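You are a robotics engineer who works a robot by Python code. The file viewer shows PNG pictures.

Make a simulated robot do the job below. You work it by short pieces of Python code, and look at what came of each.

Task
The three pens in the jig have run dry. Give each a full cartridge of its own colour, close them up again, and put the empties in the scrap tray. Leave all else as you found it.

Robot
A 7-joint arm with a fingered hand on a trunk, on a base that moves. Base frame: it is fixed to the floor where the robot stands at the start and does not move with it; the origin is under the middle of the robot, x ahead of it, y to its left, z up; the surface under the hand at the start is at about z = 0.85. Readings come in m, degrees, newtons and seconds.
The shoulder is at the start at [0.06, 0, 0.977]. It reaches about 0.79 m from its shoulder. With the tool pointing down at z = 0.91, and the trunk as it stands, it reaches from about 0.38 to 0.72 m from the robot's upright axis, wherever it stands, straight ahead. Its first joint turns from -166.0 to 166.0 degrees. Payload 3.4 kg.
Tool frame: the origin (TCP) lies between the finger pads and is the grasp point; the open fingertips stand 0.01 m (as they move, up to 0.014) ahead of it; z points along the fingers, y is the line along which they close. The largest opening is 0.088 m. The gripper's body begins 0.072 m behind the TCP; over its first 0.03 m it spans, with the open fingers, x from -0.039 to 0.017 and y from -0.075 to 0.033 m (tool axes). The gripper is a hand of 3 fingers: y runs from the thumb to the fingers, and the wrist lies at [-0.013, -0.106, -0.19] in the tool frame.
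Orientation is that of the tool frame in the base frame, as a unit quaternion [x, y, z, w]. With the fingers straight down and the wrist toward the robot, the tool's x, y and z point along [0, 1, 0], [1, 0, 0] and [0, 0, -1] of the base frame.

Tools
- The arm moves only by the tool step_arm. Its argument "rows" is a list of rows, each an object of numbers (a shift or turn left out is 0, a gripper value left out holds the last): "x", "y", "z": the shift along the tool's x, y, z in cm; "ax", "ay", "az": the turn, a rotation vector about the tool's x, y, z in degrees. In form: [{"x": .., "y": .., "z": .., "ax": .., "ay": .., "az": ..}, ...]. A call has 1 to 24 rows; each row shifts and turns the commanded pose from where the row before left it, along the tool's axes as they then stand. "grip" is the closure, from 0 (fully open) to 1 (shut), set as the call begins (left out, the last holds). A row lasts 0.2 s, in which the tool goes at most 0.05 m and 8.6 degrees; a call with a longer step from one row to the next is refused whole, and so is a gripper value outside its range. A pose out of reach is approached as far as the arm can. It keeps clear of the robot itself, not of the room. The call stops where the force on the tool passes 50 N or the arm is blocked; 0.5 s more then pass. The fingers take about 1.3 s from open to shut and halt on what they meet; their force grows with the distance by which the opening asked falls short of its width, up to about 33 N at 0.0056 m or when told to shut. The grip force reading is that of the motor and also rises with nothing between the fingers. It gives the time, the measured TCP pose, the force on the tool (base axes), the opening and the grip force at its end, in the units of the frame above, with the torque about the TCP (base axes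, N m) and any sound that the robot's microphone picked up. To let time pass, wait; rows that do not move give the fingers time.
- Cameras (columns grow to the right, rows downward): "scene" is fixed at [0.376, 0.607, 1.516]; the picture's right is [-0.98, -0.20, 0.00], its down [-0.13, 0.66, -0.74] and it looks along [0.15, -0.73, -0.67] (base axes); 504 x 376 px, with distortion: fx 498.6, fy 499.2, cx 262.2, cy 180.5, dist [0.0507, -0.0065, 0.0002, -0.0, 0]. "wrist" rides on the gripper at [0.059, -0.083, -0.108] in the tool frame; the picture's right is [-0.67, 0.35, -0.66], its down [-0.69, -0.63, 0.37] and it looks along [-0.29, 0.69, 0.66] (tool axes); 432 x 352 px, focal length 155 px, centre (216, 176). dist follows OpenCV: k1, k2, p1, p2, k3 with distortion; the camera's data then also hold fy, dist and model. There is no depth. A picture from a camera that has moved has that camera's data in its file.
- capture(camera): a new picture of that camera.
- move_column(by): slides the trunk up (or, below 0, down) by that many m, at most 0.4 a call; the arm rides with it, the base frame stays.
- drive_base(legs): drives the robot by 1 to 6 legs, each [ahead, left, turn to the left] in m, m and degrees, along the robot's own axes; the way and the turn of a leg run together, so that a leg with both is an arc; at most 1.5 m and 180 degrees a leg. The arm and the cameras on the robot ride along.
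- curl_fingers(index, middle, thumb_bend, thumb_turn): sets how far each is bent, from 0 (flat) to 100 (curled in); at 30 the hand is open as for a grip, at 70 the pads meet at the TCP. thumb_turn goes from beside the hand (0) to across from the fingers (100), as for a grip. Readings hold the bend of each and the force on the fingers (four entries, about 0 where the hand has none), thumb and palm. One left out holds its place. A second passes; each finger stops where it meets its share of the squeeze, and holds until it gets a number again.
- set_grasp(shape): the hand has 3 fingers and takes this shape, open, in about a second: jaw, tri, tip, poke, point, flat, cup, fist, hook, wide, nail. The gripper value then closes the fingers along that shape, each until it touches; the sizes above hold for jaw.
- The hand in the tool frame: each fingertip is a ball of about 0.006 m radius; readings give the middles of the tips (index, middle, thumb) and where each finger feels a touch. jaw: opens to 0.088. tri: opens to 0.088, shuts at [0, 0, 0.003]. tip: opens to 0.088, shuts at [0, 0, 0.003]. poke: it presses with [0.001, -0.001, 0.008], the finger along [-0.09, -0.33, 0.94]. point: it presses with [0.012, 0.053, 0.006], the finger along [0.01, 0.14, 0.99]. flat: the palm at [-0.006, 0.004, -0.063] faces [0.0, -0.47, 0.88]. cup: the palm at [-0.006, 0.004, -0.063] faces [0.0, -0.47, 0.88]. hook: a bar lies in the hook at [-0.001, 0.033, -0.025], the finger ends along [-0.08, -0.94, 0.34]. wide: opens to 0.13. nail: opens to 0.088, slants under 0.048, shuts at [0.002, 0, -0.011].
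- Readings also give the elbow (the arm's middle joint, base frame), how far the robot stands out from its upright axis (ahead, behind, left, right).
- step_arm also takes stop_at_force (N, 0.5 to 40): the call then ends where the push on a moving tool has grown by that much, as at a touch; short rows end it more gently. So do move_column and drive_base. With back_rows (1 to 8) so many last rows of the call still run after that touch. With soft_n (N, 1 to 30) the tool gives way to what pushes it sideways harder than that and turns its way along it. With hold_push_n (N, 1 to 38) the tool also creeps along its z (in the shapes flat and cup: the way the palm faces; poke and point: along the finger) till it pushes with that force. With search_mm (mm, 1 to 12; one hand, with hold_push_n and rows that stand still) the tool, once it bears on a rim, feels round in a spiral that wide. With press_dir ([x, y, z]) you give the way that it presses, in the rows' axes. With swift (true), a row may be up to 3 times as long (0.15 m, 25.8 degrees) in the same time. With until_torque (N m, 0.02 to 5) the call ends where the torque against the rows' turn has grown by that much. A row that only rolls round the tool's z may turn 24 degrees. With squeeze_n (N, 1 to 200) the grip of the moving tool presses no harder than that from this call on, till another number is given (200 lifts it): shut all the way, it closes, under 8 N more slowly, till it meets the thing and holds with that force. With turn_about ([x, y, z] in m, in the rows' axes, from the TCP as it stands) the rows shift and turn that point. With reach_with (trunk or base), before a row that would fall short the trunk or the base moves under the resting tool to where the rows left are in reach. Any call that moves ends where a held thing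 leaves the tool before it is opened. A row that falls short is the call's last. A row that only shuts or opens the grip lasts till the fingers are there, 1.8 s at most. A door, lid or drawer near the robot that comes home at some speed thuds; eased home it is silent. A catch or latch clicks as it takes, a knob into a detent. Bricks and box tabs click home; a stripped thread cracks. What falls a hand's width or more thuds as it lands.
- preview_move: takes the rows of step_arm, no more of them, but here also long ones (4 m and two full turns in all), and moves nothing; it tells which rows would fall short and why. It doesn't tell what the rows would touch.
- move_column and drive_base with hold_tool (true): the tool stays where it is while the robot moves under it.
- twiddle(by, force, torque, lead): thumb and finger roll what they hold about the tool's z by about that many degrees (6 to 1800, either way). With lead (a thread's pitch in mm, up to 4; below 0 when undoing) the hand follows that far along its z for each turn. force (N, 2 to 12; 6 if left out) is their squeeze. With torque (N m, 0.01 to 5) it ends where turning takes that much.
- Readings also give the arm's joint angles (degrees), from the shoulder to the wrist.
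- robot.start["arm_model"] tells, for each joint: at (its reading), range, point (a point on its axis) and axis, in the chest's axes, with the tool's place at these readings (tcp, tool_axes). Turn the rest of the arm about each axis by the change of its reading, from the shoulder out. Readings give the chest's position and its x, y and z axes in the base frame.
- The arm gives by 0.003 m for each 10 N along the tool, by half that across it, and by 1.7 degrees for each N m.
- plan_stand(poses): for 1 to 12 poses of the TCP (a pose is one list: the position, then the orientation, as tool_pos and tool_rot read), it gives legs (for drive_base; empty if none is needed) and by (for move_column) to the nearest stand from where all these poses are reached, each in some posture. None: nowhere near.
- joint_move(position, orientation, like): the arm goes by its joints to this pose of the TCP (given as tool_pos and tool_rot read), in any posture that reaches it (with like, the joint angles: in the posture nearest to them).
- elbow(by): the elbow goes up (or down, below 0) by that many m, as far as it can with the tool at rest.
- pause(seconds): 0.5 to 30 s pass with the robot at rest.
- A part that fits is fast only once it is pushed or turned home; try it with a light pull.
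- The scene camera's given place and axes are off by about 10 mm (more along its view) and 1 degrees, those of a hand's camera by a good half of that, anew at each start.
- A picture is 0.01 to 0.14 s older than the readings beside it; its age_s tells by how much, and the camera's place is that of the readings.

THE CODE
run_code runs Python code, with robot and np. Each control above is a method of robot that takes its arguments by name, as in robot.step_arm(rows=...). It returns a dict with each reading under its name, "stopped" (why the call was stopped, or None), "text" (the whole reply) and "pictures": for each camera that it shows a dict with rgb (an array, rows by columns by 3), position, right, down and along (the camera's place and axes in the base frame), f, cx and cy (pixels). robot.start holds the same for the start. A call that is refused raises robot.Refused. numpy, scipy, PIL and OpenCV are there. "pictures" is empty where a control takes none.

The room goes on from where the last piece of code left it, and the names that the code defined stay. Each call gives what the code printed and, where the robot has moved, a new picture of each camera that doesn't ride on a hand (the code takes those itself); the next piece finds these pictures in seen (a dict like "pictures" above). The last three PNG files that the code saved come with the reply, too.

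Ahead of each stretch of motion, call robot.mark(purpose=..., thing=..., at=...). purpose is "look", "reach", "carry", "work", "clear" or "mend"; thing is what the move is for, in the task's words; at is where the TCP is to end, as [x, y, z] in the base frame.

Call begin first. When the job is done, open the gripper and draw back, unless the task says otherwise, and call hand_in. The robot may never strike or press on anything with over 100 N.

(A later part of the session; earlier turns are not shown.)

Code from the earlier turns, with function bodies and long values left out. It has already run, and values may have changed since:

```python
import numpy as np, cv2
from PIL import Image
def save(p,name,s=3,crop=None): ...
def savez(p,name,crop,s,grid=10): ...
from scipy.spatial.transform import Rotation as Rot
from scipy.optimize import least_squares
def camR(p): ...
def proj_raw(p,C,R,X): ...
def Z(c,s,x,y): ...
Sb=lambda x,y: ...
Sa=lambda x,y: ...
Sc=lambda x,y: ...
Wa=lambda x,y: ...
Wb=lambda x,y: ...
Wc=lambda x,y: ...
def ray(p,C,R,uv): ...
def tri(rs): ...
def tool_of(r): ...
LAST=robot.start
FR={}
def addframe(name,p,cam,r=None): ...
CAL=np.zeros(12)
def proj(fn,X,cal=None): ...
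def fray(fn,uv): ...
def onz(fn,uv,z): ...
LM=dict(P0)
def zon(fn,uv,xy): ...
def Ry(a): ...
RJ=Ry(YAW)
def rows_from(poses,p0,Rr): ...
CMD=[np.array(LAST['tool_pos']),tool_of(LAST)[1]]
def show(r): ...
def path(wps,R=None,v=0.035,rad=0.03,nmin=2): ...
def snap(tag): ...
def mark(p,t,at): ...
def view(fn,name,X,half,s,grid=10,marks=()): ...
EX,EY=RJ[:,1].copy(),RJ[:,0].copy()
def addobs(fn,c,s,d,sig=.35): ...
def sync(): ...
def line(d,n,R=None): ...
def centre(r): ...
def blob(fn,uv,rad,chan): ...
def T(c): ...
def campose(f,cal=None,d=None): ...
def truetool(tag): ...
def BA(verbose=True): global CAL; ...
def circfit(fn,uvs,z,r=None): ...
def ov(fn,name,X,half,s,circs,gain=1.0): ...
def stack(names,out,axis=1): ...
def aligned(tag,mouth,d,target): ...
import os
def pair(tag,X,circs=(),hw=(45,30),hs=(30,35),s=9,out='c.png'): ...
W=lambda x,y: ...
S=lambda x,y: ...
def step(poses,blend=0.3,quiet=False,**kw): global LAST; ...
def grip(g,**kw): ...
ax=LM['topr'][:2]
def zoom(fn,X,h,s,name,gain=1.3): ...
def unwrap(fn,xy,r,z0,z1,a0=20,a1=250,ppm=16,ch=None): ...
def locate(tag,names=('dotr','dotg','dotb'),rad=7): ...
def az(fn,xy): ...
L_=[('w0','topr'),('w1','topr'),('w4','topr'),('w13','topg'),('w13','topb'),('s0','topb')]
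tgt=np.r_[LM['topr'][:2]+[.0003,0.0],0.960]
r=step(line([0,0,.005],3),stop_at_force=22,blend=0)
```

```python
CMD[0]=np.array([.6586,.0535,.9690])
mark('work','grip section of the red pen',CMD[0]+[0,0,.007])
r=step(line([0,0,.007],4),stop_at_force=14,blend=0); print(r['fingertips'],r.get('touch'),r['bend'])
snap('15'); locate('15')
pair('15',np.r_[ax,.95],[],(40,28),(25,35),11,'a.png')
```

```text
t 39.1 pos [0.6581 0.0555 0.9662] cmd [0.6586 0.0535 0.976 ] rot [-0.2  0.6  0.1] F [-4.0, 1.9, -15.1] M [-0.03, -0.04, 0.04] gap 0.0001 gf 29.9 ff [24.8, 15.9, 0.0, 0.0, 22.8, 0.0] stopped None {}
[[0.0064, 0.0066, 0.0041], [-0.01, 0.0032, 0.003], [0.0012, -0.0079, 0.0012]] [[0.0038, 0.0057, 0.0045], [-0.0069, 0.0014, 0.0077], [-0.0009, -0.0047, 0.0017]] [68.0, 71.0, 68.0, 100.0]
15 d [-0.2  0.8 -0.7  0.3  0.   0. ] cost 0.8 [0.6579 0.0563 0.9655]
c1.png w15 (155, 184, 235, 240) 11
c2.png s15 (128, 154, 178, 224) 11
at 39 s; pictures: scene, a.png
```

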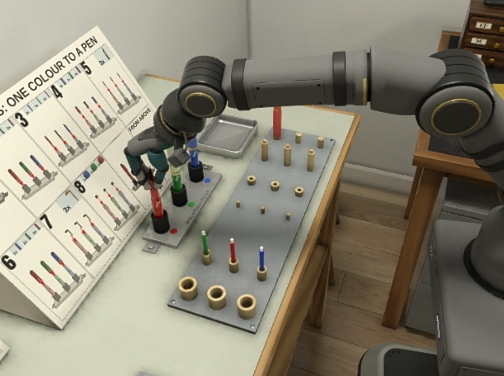

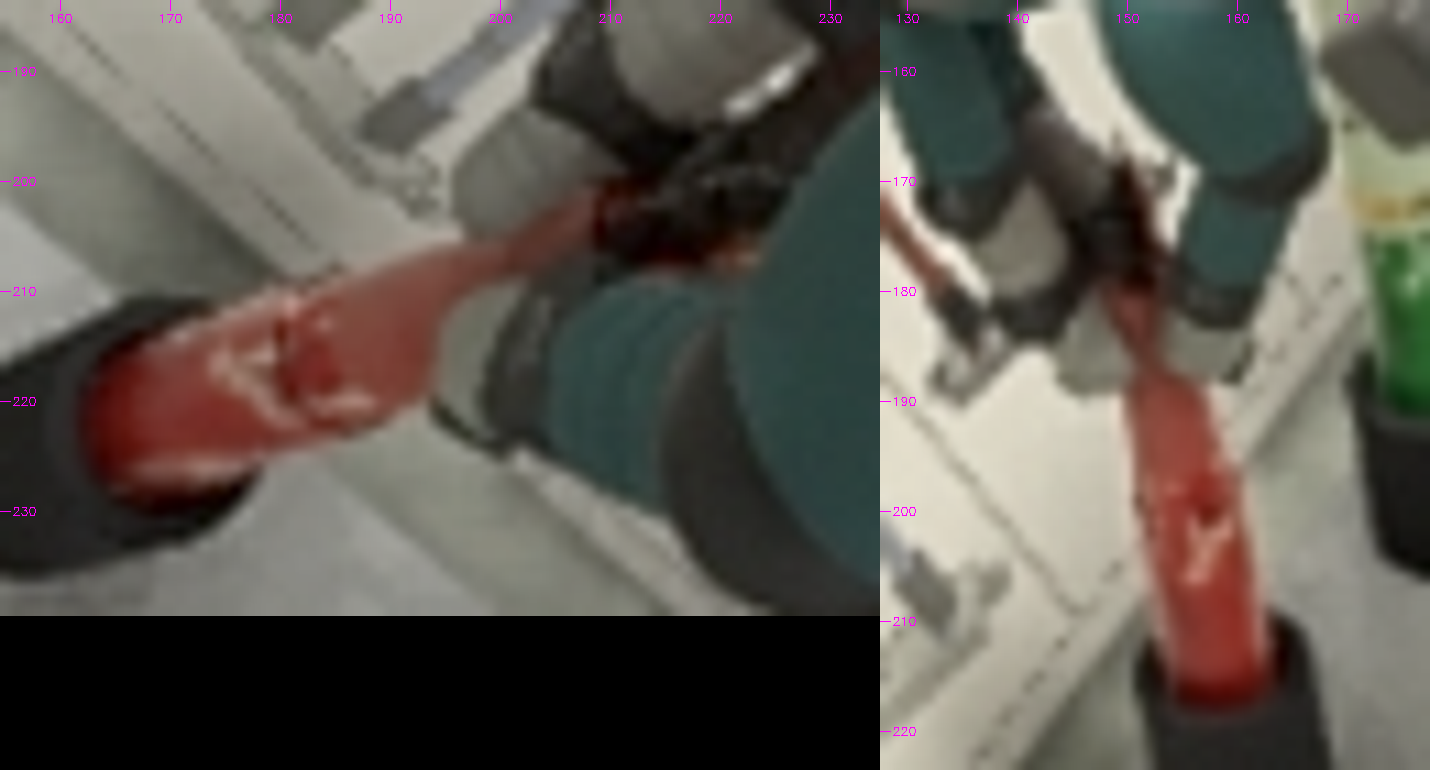

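```python
savez(FR['w15']['p'],'a.png',(240,90,400,200),9,0)
savez(FR['w5']['p'],'b.png',(290,100,410,210),10,0)
savez(FR['s0']['p'],'c.png',(55,60,125,145),14,0)
```

```text
at 39 s; pictures: a.png, b.png, c.png
```

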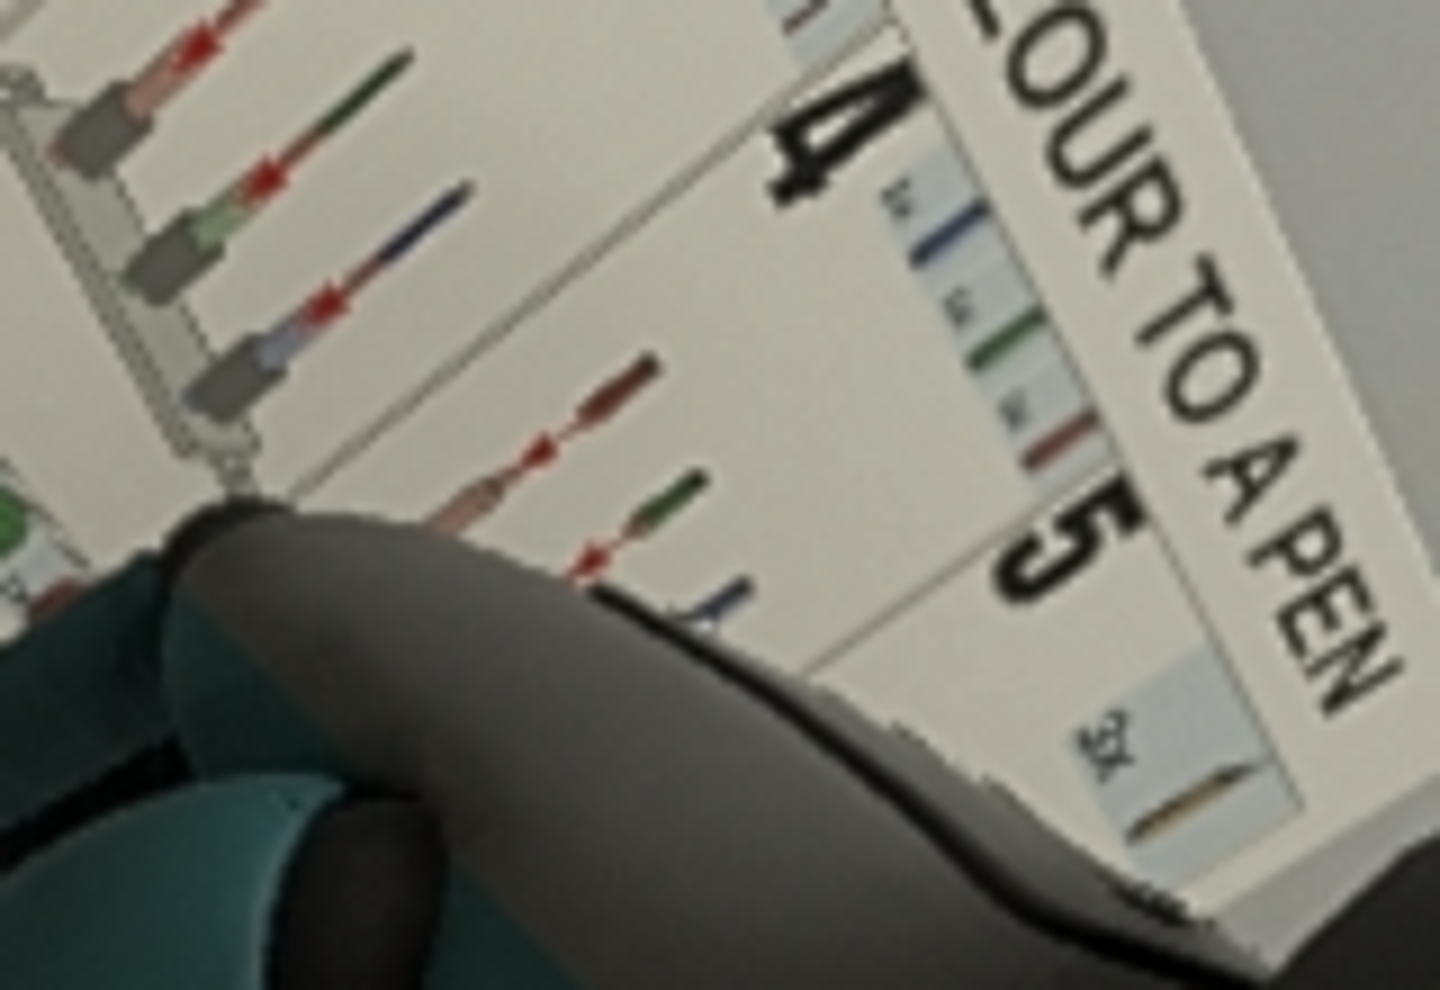

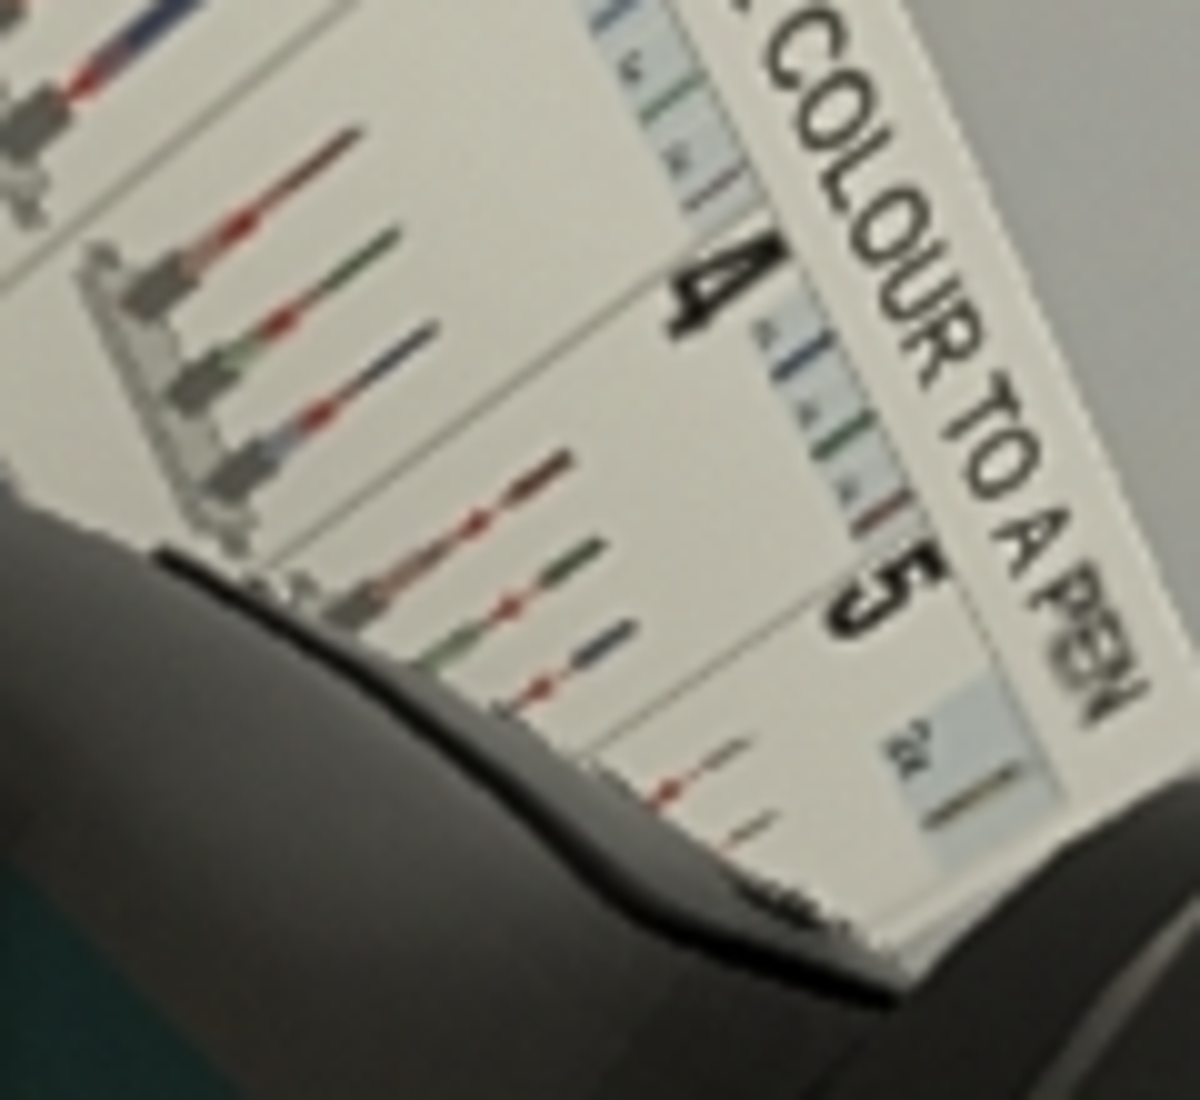

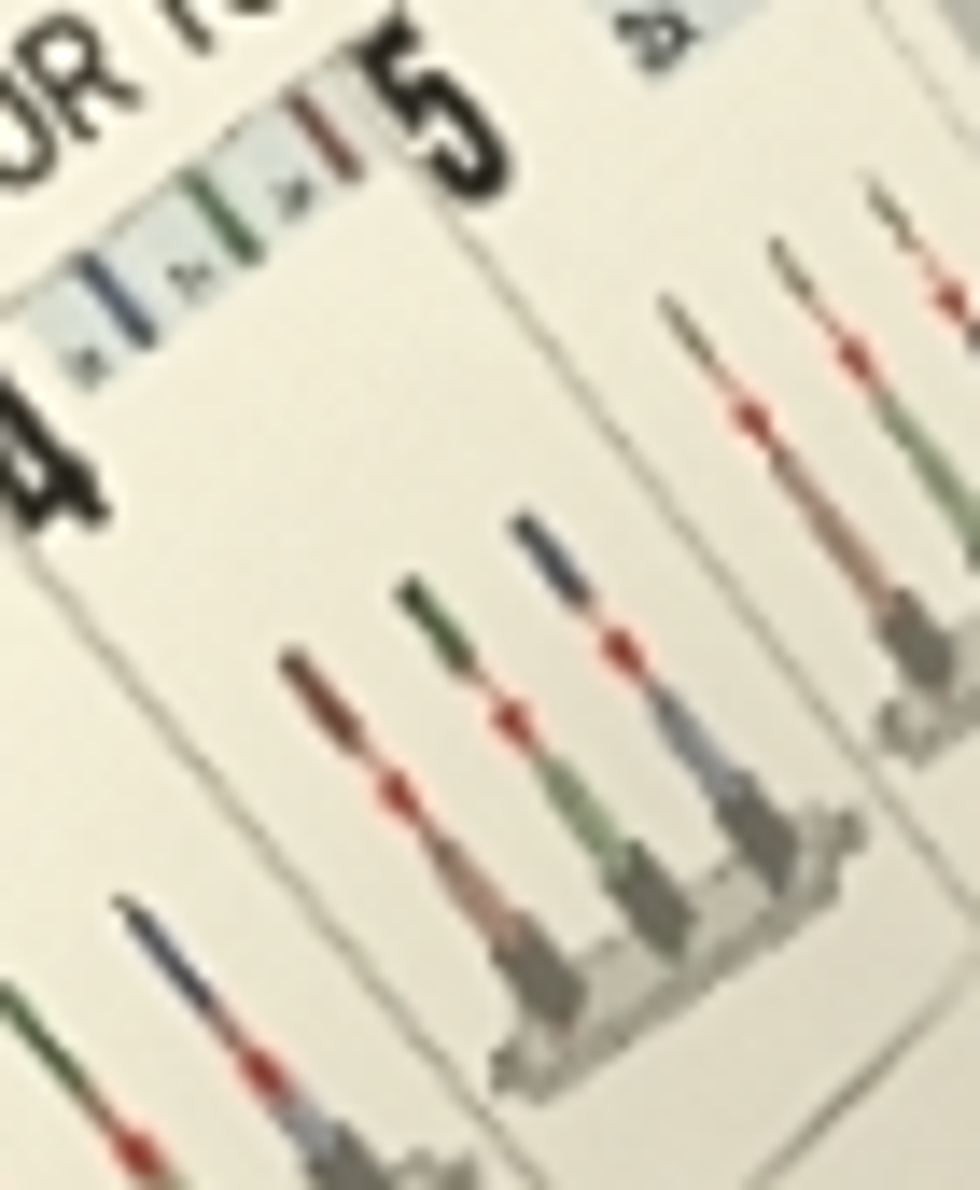

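```python
def Rz(a): return Rot.from_euler('z',a,degrees=True).as_matrix()
mark('work','grip section of the red pen',[.6586,.0543,.966])
r=step(line([0,.0008,-.010],3),blend=0); print(r['fingertips'],r.get('touch'),r['bend'])
snap('16')
p=CMD[0].copy(); Rr=CMD[1].copy()
r=step([(p,Rz(4*i)@Rr) for i in range(1,8)],until_torque=0.2,blend=0); print(r['text'])
snap('17')
pair('16',np.r_[ax,.96],[],(40,28),(25,35),11,'a.png');pair('17',np.r_[ax,.96],[],(40,28),(25,35),11,'b.png')
```

```text
t 40.0 pos [0.658  0.0554 0.966 ] cmd [0.6586 0.0543 0.966 ] rot [-0.2 -0.1  0.3] F [-3.0, 1.5, -1.4] M [-0.08, -0.02, 0.09] gap 0.0001 gf 29.9 ff [25.5, 18.5, 0.0, 0.1, 25.9, 0.0] stopped None {}
[[0.0064, 0.0066, 0.0041], [-0.0093, 0.0032, 0.0022], [0.0019, -0.0074, 0.0019]] [[0.0041, 0.0048, 0.004], [-0.0072, 0.0002, 0.0083], [0.0019, -0.0058, 0.0016]] [68.0, 71.0, 68.0, 100.0]
t 42.0 pos [0.6574 0.0544 0.9656] cmd [0.6586 0.0543 0.966 ] rot [-0.3 -0.1 28.2] F [-3.9, -0.7, -2.1] M [-0.03, -0.02, 0.0] gap 0.0001 gf 29.9 ff [24.4, 20.7, 0.1, 0.0, 26.7, 0.1] stopped None {}
clock: 42.0
tool_pos: [0.6574, 0.0544, 0.9656]
tool_rot: [0.582, 0.813, -0.001, 0.002]
wrist_force: [-3.9, -0.7, -2.1]
moment: [-0.03, -0.02, 0.0]
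finger_gap: 0.0001
grasp_force: 29.9
shape: jaw
bend: [68.0, 72.0, 68.0, 99.0]
finger forces: [24.4, 20.7, 0.1, 0.0, 26.7, 0.1]
fingertips: [[0.0062, 0.0069, 0.0039], [-0.0091, 0.0004, 0.0006], [0.006, -0.0065, 0.0004]]
touch: [[0.0036, 0.0048, 0.0041], [-0.0059, 0.0, 0.0058], [0.004, -0.0037, 0.0013]]
joint angles: [2.6, 38.7, 6.4, 58.3, 8.6, 47.9, -21.5]
elbow: [0.2502, -0.0062, 1.1577]
joints allow a turn about the tool's z of: [70.0, -30.0]
trunk travel left (down, up): [-0.45, 0.14]
robot x, y, heading: [0.003, 0.0019, -0.1]
stands out: [0.698, 0.245, 0.239, 0.236]
chest position: [0.0002, 0.0015, 0.9773]
chest axes: [[1.0, 0.0, 0.0002], [0.0, 1.0, -0.0005], [-0.0002, 0.0005, 1.0]]
c1.png w16 (160, 182, 240, 238) 11
c2.png s16 (127, 150, 177, 220) 11
c1.png w17 (161, 182, 241, 238) 11
c2.png s17 (127, 150, 177, 220) 11
at 42 s; pictures: scene, a.png, b.png
```

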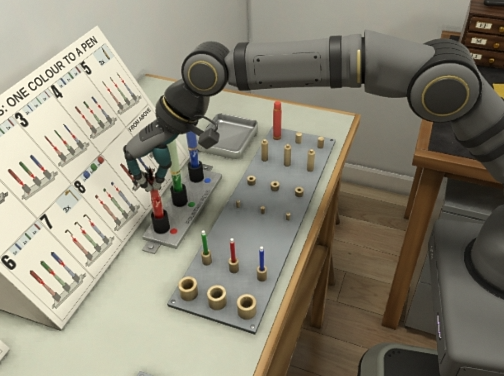

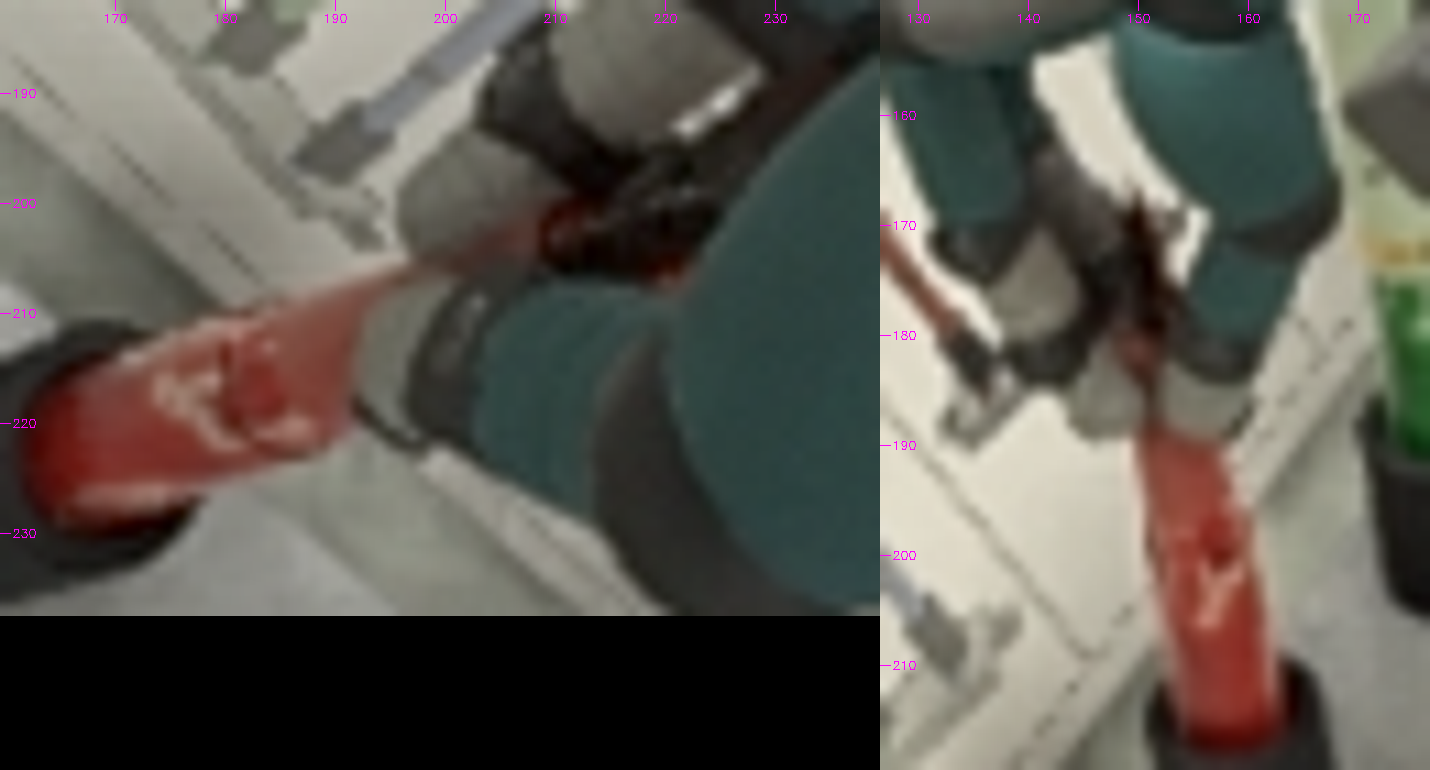

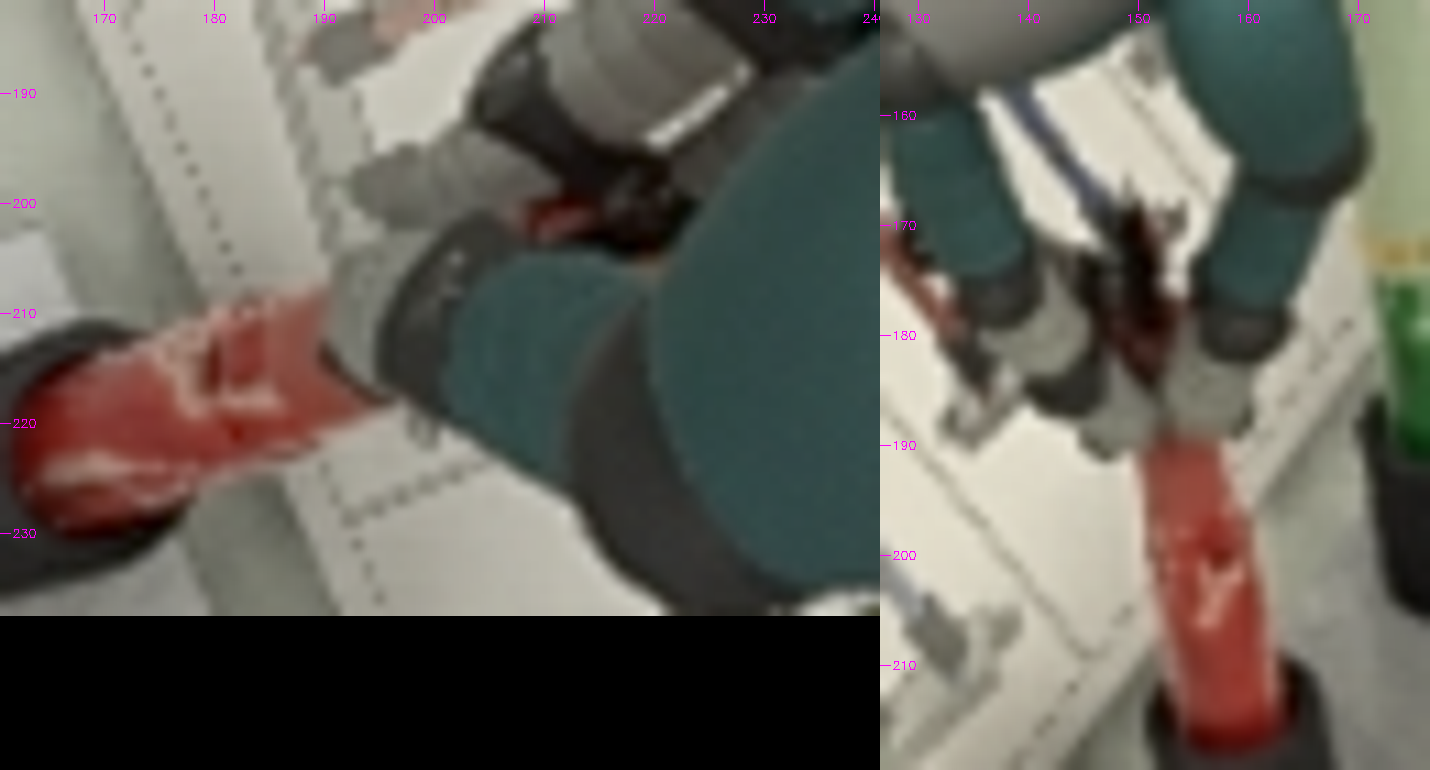

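```python
mark('mend','grip section of the red pen',[.6582,.0555,.964])
r=grip(.62)
r=step(path([[.6582,.0555,.966]],RJ,nmin=4),blend=0)
snap('18'); locate('18')
for t,o in(('13','a.png'),('18','b.png')): pair(t,np.r_[ax,.98],[],(25,18),(15,20),17,o)
```

```text
t 43.7 pos [0.6574 0.054  0.9653] cmd [0.6586 0.0543 0.966 ] rot [-0.2  0.  28. ] F [-0.1, 0.4, 0.2] M [-0.01, -0.01, 0.01] gap 0.0343 gf 0.1 ff [0.0, 0.0, 0.0, 0.1, 0.0, 0.1] stopped None {}
t 45.3 pos [0.6597 0.0556 0.9661] cmd [0.6582 0.0555 0.966 ] rot [0.1 0.2 0.1] F [0.6, -0.4, 0.1] M [0.03, -0.02, 0.0] gap 0.0334 gf 0.1 ff [0.0, 0.0, 0.0, 0.0, 0.0, 0.0] stopped None {}
18 d [ 0.3  0.7 -0.4  0.3 -0.1  0.1] cost 0.5 [0.66   0.0563 0.9657]
c1.png w13 (190, 192, 240, 228) 17
c2.png s13 (136, 156, 166, 196) 17
c1.png w18 (190, 188, 240, 224) 17
c2.png s18 (136, 156, 166, 196) 17
at 45 s; pictures: scene, a.png, b.png
```

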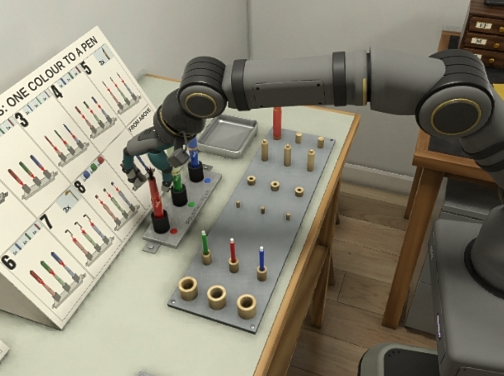

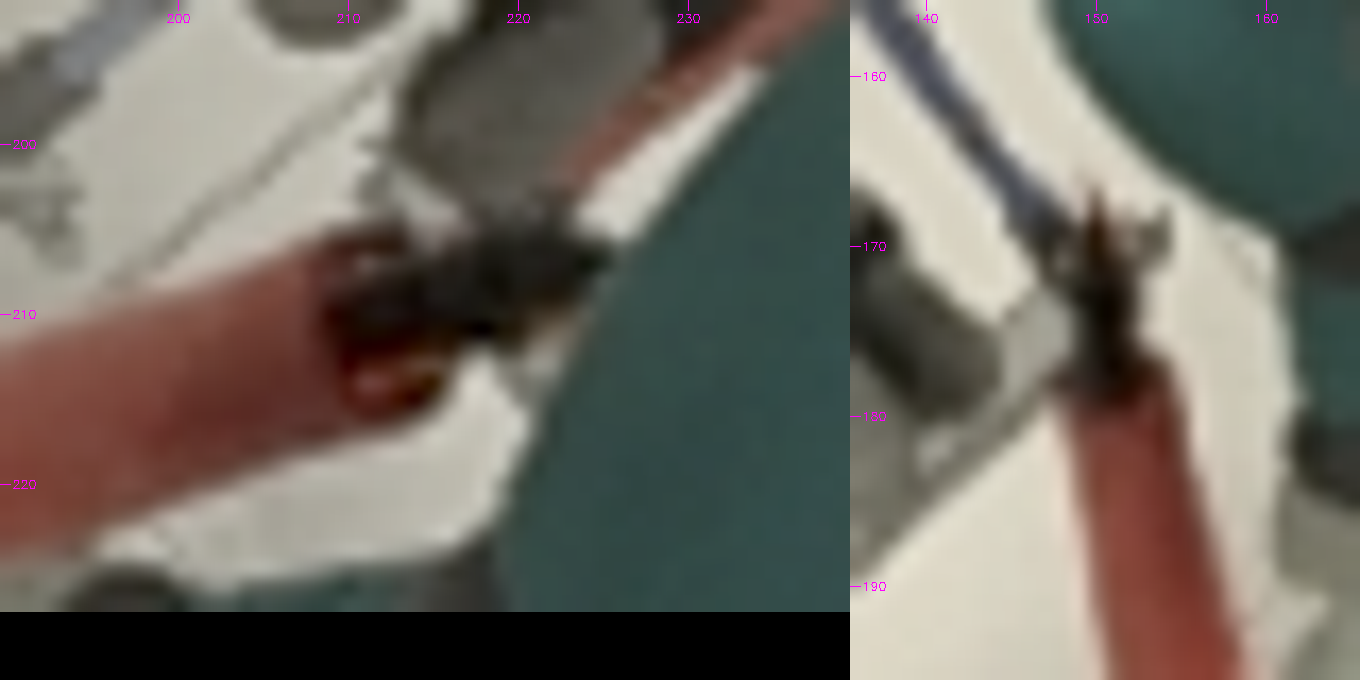

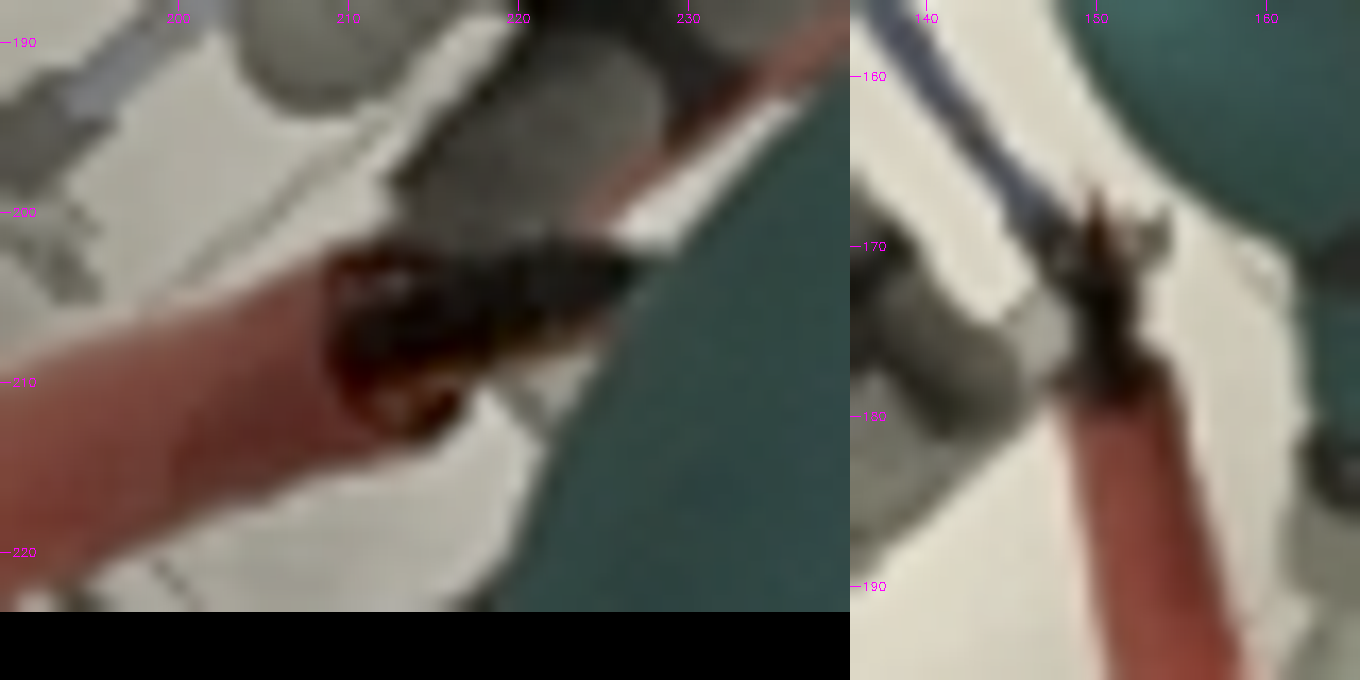

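```python
CMD[0]=np.array([.6594,.0558,.9660])
tgt=np.array([.6575,.0540,.957])
mark('reach','grip section of the red pen',tgt)
r=step(path([tgt],RJ,v=.02,nmin=3),blend=0)
r=grip(1.0,squeeze_n=33); print(r.get('mean force'),r['fingertips'],r.get('touch'),r['bend'])
mark('work','grip section of the red pen',CMD[0]+[0,0,.02])
r=step(line([0,-.001,.020],8),stop_at_force=26,blend=0); print(r['fingertips'],r.get('touch'),r['bend'])
snap('19'); locate('19')
pair('19',np.r_[ax,.95],[],(40,28),(25,35),11,'a.png')
```

```text
t 46.3 pos [0.657  0.0537 0.9569] cmd [0.6575 0.054  0.957 ] rot [0.1 0.2 0.1] F [-0.2, -0.2, 0.3] M [-0.02, -0.03, -0.01] gap 0.0334 gf 0.0 ff [0.0, 0.1, 0.0, 0.1, 0.0, 0.0] stopped None {}
t 48.1 pos [0.6533 0.0538 0.9563] cmd [0.6575 0.054  0.957 ] rot [0.2 0.3 0.1] F [-6.1, 0.6, 0.0] M [-0.06, 0.0, 0.03] gap 0.0036 gf 32.7 ff [30.8, 27.4, 0.1, 0.0, 22.8, 0.0] stopped None {}
[-0.24, 0.16, -0.01] [[0.0092, 0.0081, 0.0036], [-0.0095, 0.003, 0.0012], [-0.0009, -0.0053, 0.0007]] [[0.0072, 0.0078, 0.003], [-0.0057, 0.0047, 0.0047], [-0.0002, -0.0012, 0.0011]] [69.0, 72.0, 69.0, 100.0]
t 50.5 pos [0.6515 0.0529 0.9729] cmd [0.6575 0.0532 0.9729] rot [0.1 0.6 0. ] F [-9.4, -0.5, 1.9] M [0.0, -0.04, -0.02] gap 0.0002 gf 32.5 ff [1.5, 0.1, 0.0, 0.1, 26.1, 0.0] stopped stopped in row 8: the held thing left the tool; the commanded pose is now the measured one {'heard': 'pop'}
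[[0.0041, -0.0082, -0.0046], [-0.0077, -0.0072, -0.002], [-0.0006, 0.0078, -0.0029]] [[0.0035, 0.0191, -0.0268], None, [-0.0009, 0.0057, -0.0069]] [76.0, 76.0, 80.0, 100.0]
19 d [-1.4 -0.2 -0.6  0.1  0.2 -0.1] cost 1.3 [0.6501 0.0527 0.9723]
c1.png w19 (151, 179, 231, 235) 11
c2.png s19 (128, 154, 178, 224) 11
at 51 s; pictures: scene, a.png
```

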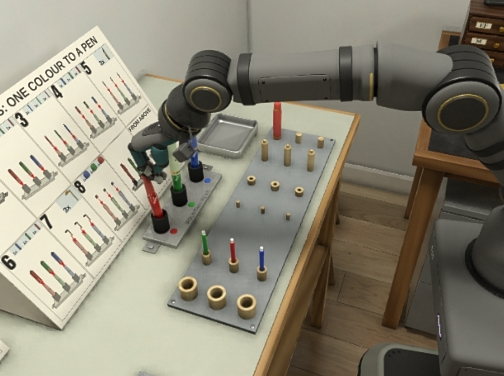

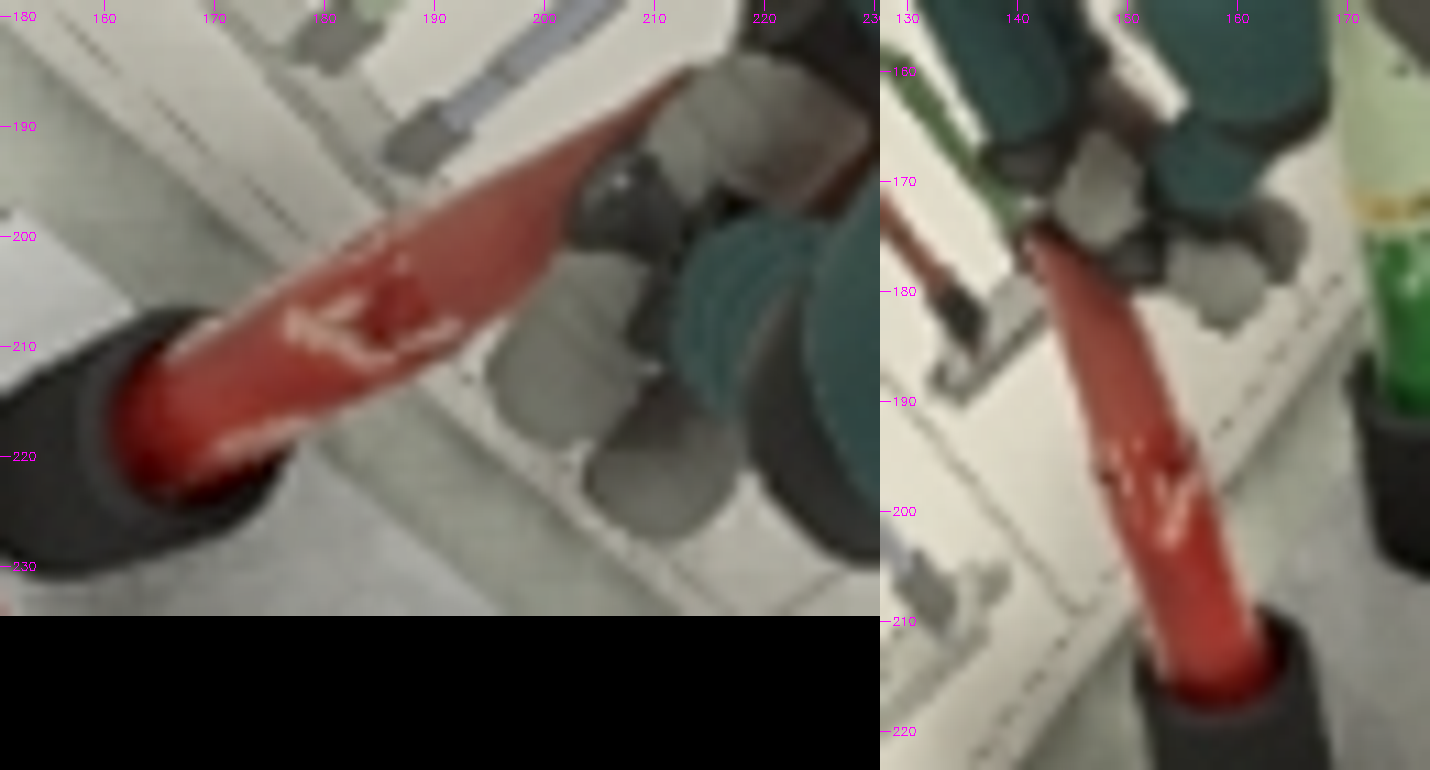

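```python
print(LAST['text'])
view('w19','a.png',np.r_[ax,.97],(55,42),12); view('s19','b.png',np.r_[ax,.975],(40,55),11)
for n,p in dict(mark=(1168,535),notch=(1177,462)).items(): print(n,zon('s19',Z((128,154),11,p[0]-880,p[1]),ax))
for n,p in dict(mark=(1198,572),notch=(1210,505)).items(): print(n,zon('s15',Z((128,154),11,p[0]-880,p[1]),ax))
```

```text
clock: 50.5
tool_pos: [0.6515, 0.0529, 0.9729]
tool_rot: [0.762, 0.647, -0.004, -0.004]
wrist_force: [-9.4, -0.5, 1.9]
moment: [0.0, -0.04, -0.02]
finger_gap: 0.0002
grasp_force: 32.5
shape: jaw
bend: [76.0, 76.0, 80.0, 100.0]
finger forces: [1.5, 0.1, 0.0, 0.1, 26.1, 0.0]
fingertips: [[0.0041, -0.0082, -0.0046], [-0.0077, -0.0072, -0.002], [-0.0006, 0.0078, -0.0029]]
touch: [[0.0035, 0.0191, -0.0268], -, [-0.0009, 0.0057, -0.0069]]
joint angles: [-13.0, 35.8, -10.9, 61.9, -3.7, 47.7, 17.1]
elbow: [0.2383, 0.0337, 1.1699]
joints allow a turn about the tool's z of: [40.0, -60.0]
trunk travel left (down, up): [-0.45, 0.14]
robot x, y, heading: [0.003, 0.0019, -0.1]
stands out: [0.687, 0.245, 0.239, 0.236]
chest position: [-0.0011, 0.0014, 0.9772]
chest axes: [[1.0, 0.0, 0.0013], [0.0, 1.0, -0.0007], [-0.0013, 0.0007, 1.0]]
heard: pop
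stopped in row 8: the held thing left the tool; the commanded pose is now the measured one
a.png w19 (148, 160, 258, 244) 12
b.png s19 (111, 123, 191, 233) 11
mark (np.float64(0.9232058249590481), np.float64(0.004319511617701756))
notch (np.float64(0.9374846033853856), np.float64(0.0008435666524657969))
mark (np.float64(0.9143298763685208), np.float64(0.001104720097026406))
notch (np.float64(0.9275159381855791), np.float64(-0.0026195529741224414))
at 51 s; pictures: a.png, b.png
```

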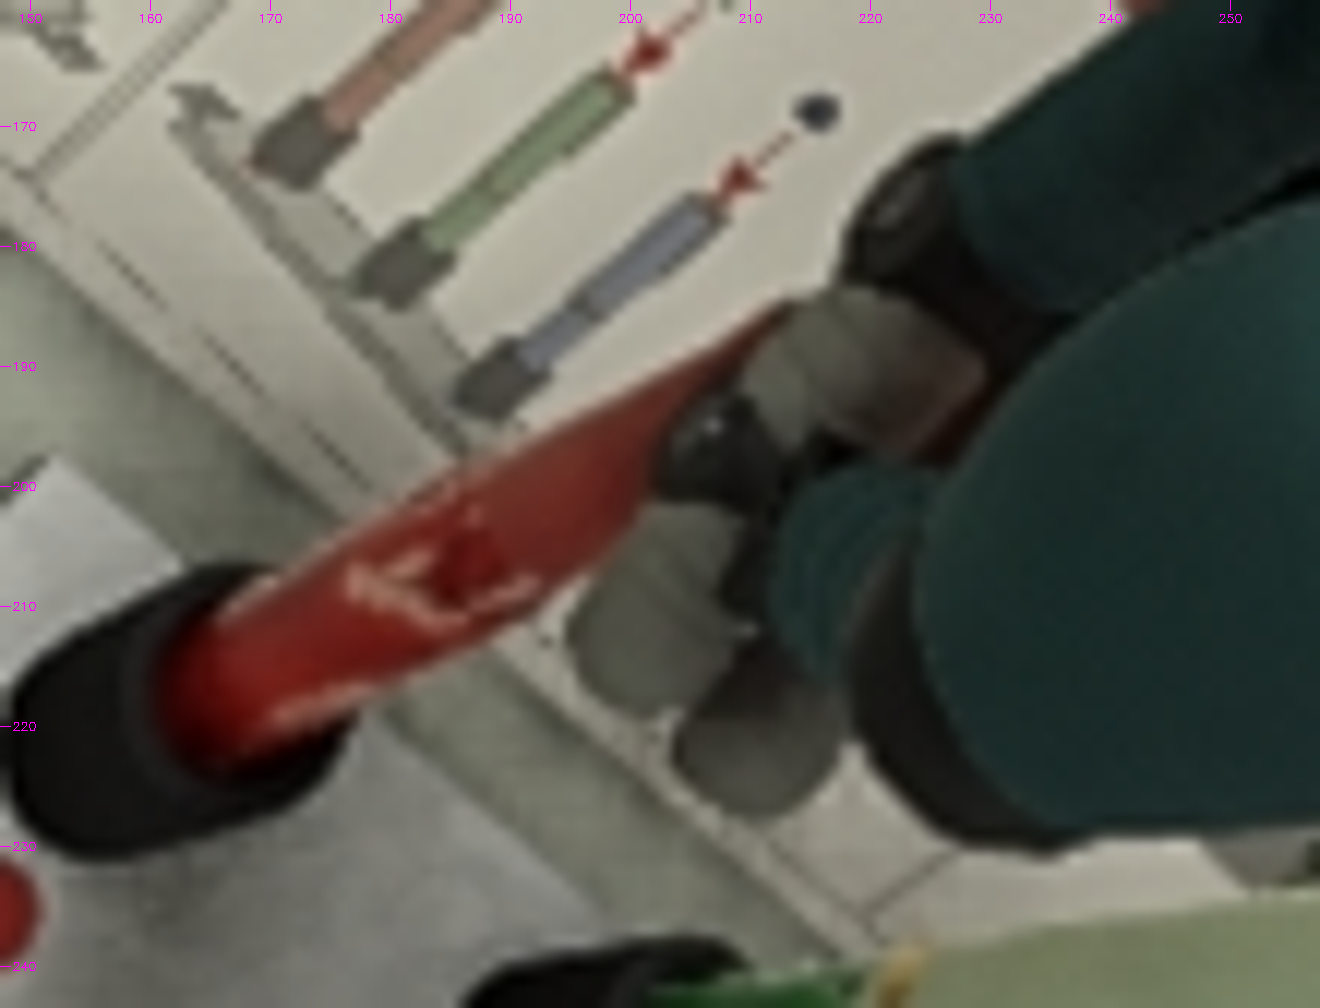

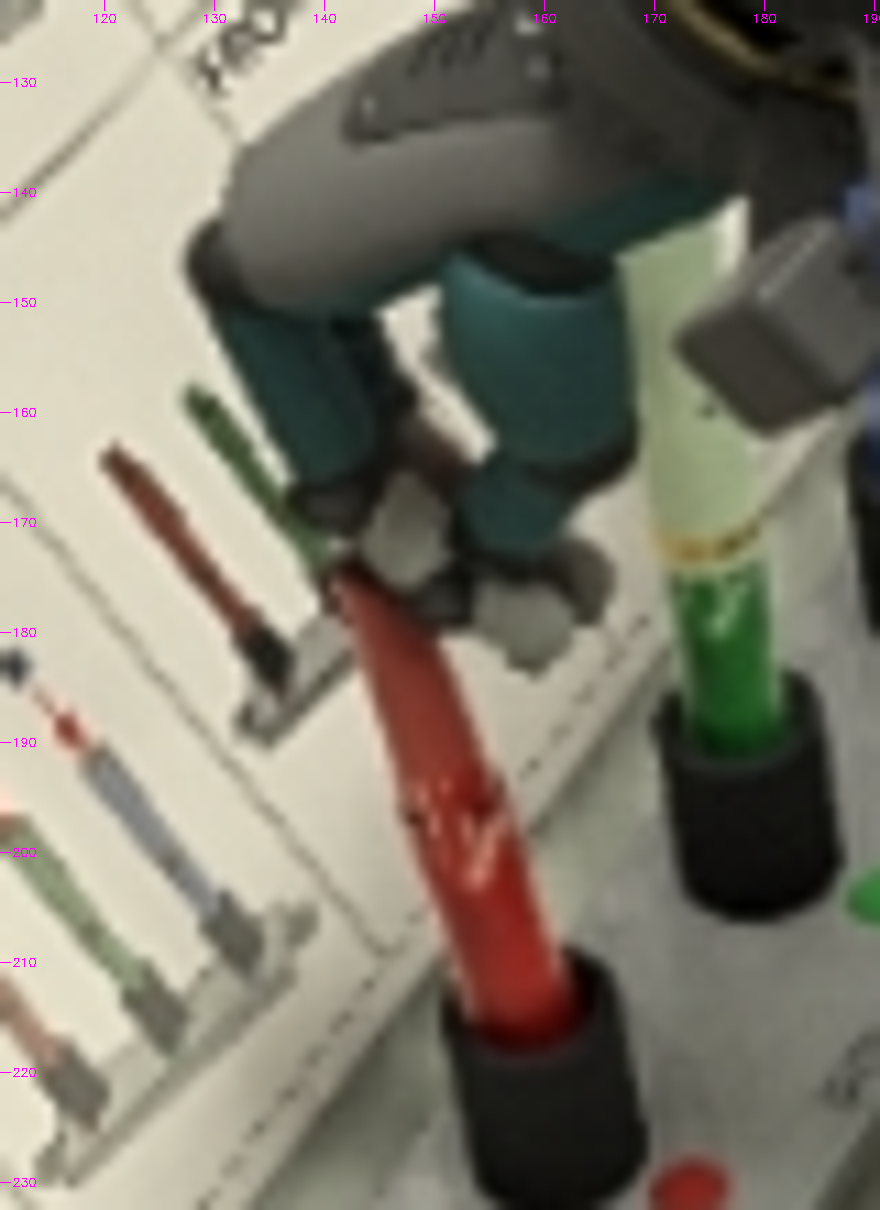

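```python
CMD[0]=np.array([.6510,.0528,.9727]); CMD[1]=RJ
tgt=CMD[0]-.03*EX+[0,0,.004]
mark('mend','red pen',tgt)
r=step(path([tgt],RJ,v=.008),blend=0,squeeze_n=12); print(r['fingertips'],r.get('touch'),r['bend'])
snap('20'); locate('20')
pair('20',np.r_[ax,.95],[],(45,35),(28,48),10,'a.png')
```

```text
t 53.1 pos [0.6246 0.0572 0.9787] cmd [0.6214 0.0577 0.9767] rot [0.  0.5 0. ] F [-0.1, -0.5, -1.2] M [0.02, 0.03, -0.01] gap 0.0002 gf 12.2 ff [0.0, 0.1, 0.0, 0.1, 0.0, 0.0] stopped None {}
[[0.0041, -0.0038, -0.0011], [-0.008, -0.0061, -0.002], [-0.001, 0.0089, -0.0024]] None [74.0, 75.0, 71.0, 100.0]
20 d [-0.5  0.2  0.2 -0.1  0.2 -0.1] cost 0.4 [0.6241 0.0574 0.9789]
c1.png w20 (155, 155, 245, 225) 10
c2.png s20 (125, 141, 181, 237) 10
at 53 s; pictures: scene, a.png
```

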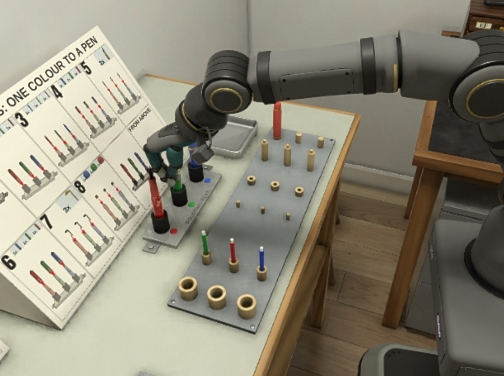

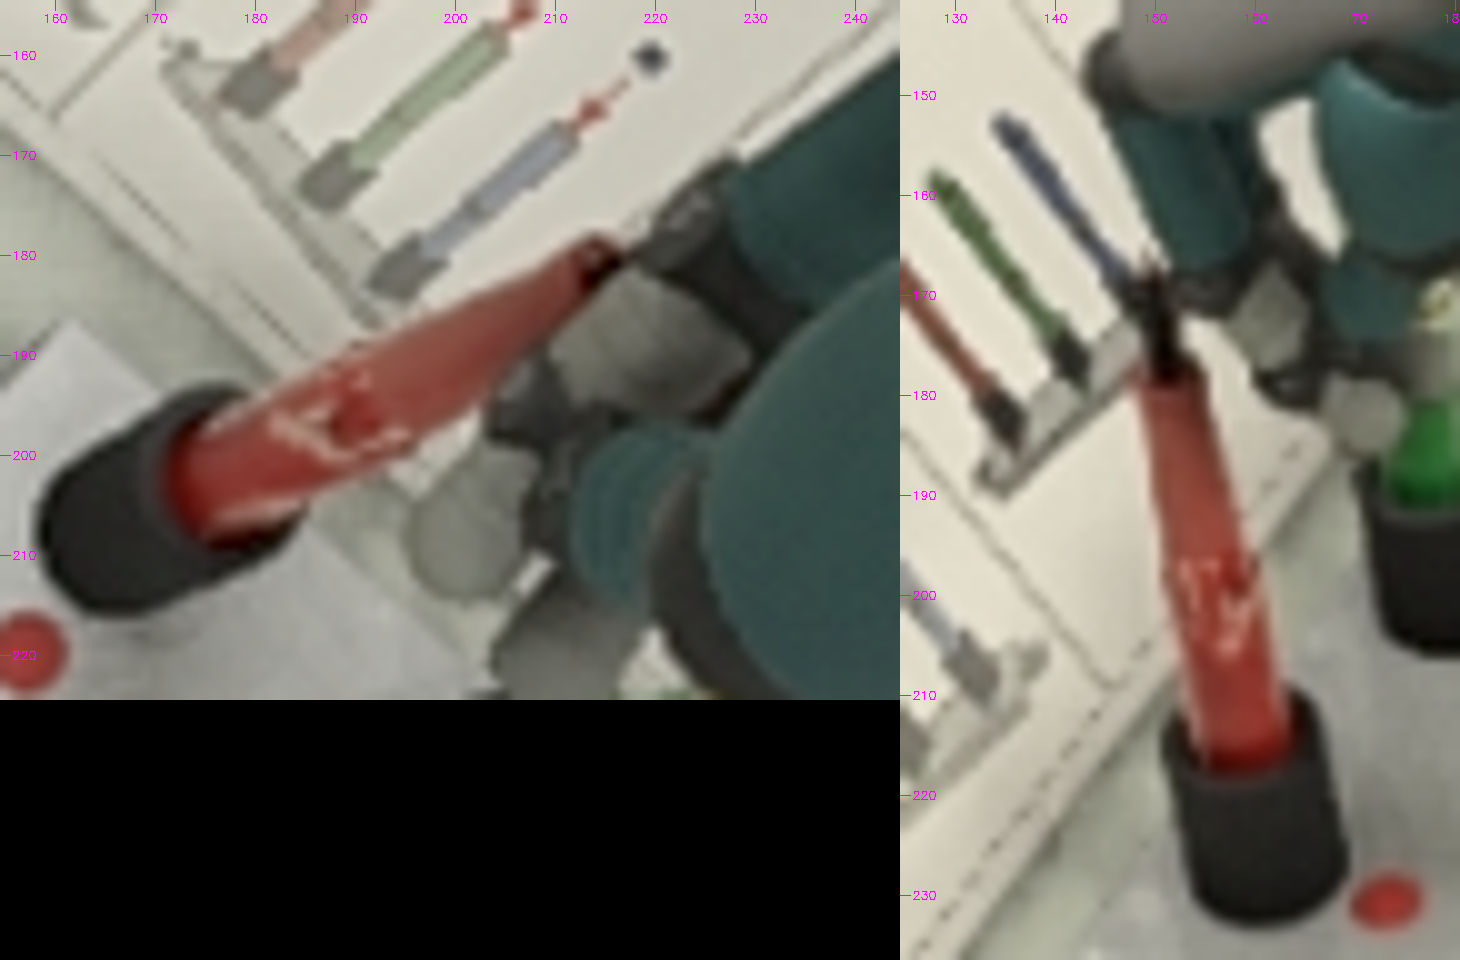

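```python
CMD[0]=np.array([.6243,.0573,.9787])
tgt=np.array([.624,.0573,1.025])
mark('mend','red pen',tgt)
r=step(path([tgt],RJ,v=.025))
r=robot.set_grasp(shape='tip'); LAST=r; print(r['text'])
snap('21'); locate('21')
pair('21',np.r_[ax,.99],[(np.r_[ax,.978],.0055)],(70,55),(45,60),7,'a.png')
d=FR['s21']['p']['rgb'][160:225,140:170].astype(float); e=FR['s10']['p']['rgb'][160:225,140:170].astype(float)
Image.fromarray(np.concatenate([e,d],1).astype(np.uint8)).resize((60*16,65*16),Image.BICUBIC).save('b.png')
```

```text
t 54.3 pos [0.6239 0.0574 1.024 ] cmd [0.624  0.0573 1.0247] rot [0.  0.5 0. ] F [-0.6, -0.5, 0.7] M [0.0, 0.01, 0.0] gap 0.0002 gf 11.8 ff [0.1, 0.0, 0.0, 0.0, 0.0, 0.0] stopped None {}
clock: 55.2
tool_pos: [0.6239, 0.0575, 1.0241]
tool_rot: [0.762, 0.647, -0.003, -0.003]
wrist_force: [0.9, 0.6, 0.6]
moment: [0.03, 0.02, 0.01]
finger_gap: 0.0789
grasp_force: 0.1
shape: tip
bend: [32.0, 92.0, 32.0, 99.0]
finger forces: [0.1, 0.1, 0.0, 0.0, 0.1, 0.0]
fingertips: [[0.0009, 0.0476, 0.0019], [-0.0074, -0.0054, -0.0367], [-0.001, -0.0447, 0.003]]
joint angles: [-14.9, 28.2, -11.4, 64.0, -4.9, 53.1, 17.5]
elbow: [0.2089, 0.0327, 1.1909]
trunk travel left (down, up): [-0.45, 0.14]
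robot x, y, heading: [0.003, 0.0019, -0.1]
stands out: [0.68, 0.245, 0.239, 0.237]
chest position: [0.0005, 0.001, 0.9757]
chest axes: [[1.0, 0.0, 0.0001], [0.0, 1.0, -0.0007], [-0.0001, 0.0007, 1.0]]
21 d [ 0.2  0.2 -0.5  0.2 -0.1  0.3] cost 0.6 [0.6241 0.0577 1.0236]
c1.png w21 (127, 137, 267, 247) 7
c2.png s21 (105, 111, 195, 231) 7
at 56 s; pictures: scene, a.png, b.png
```

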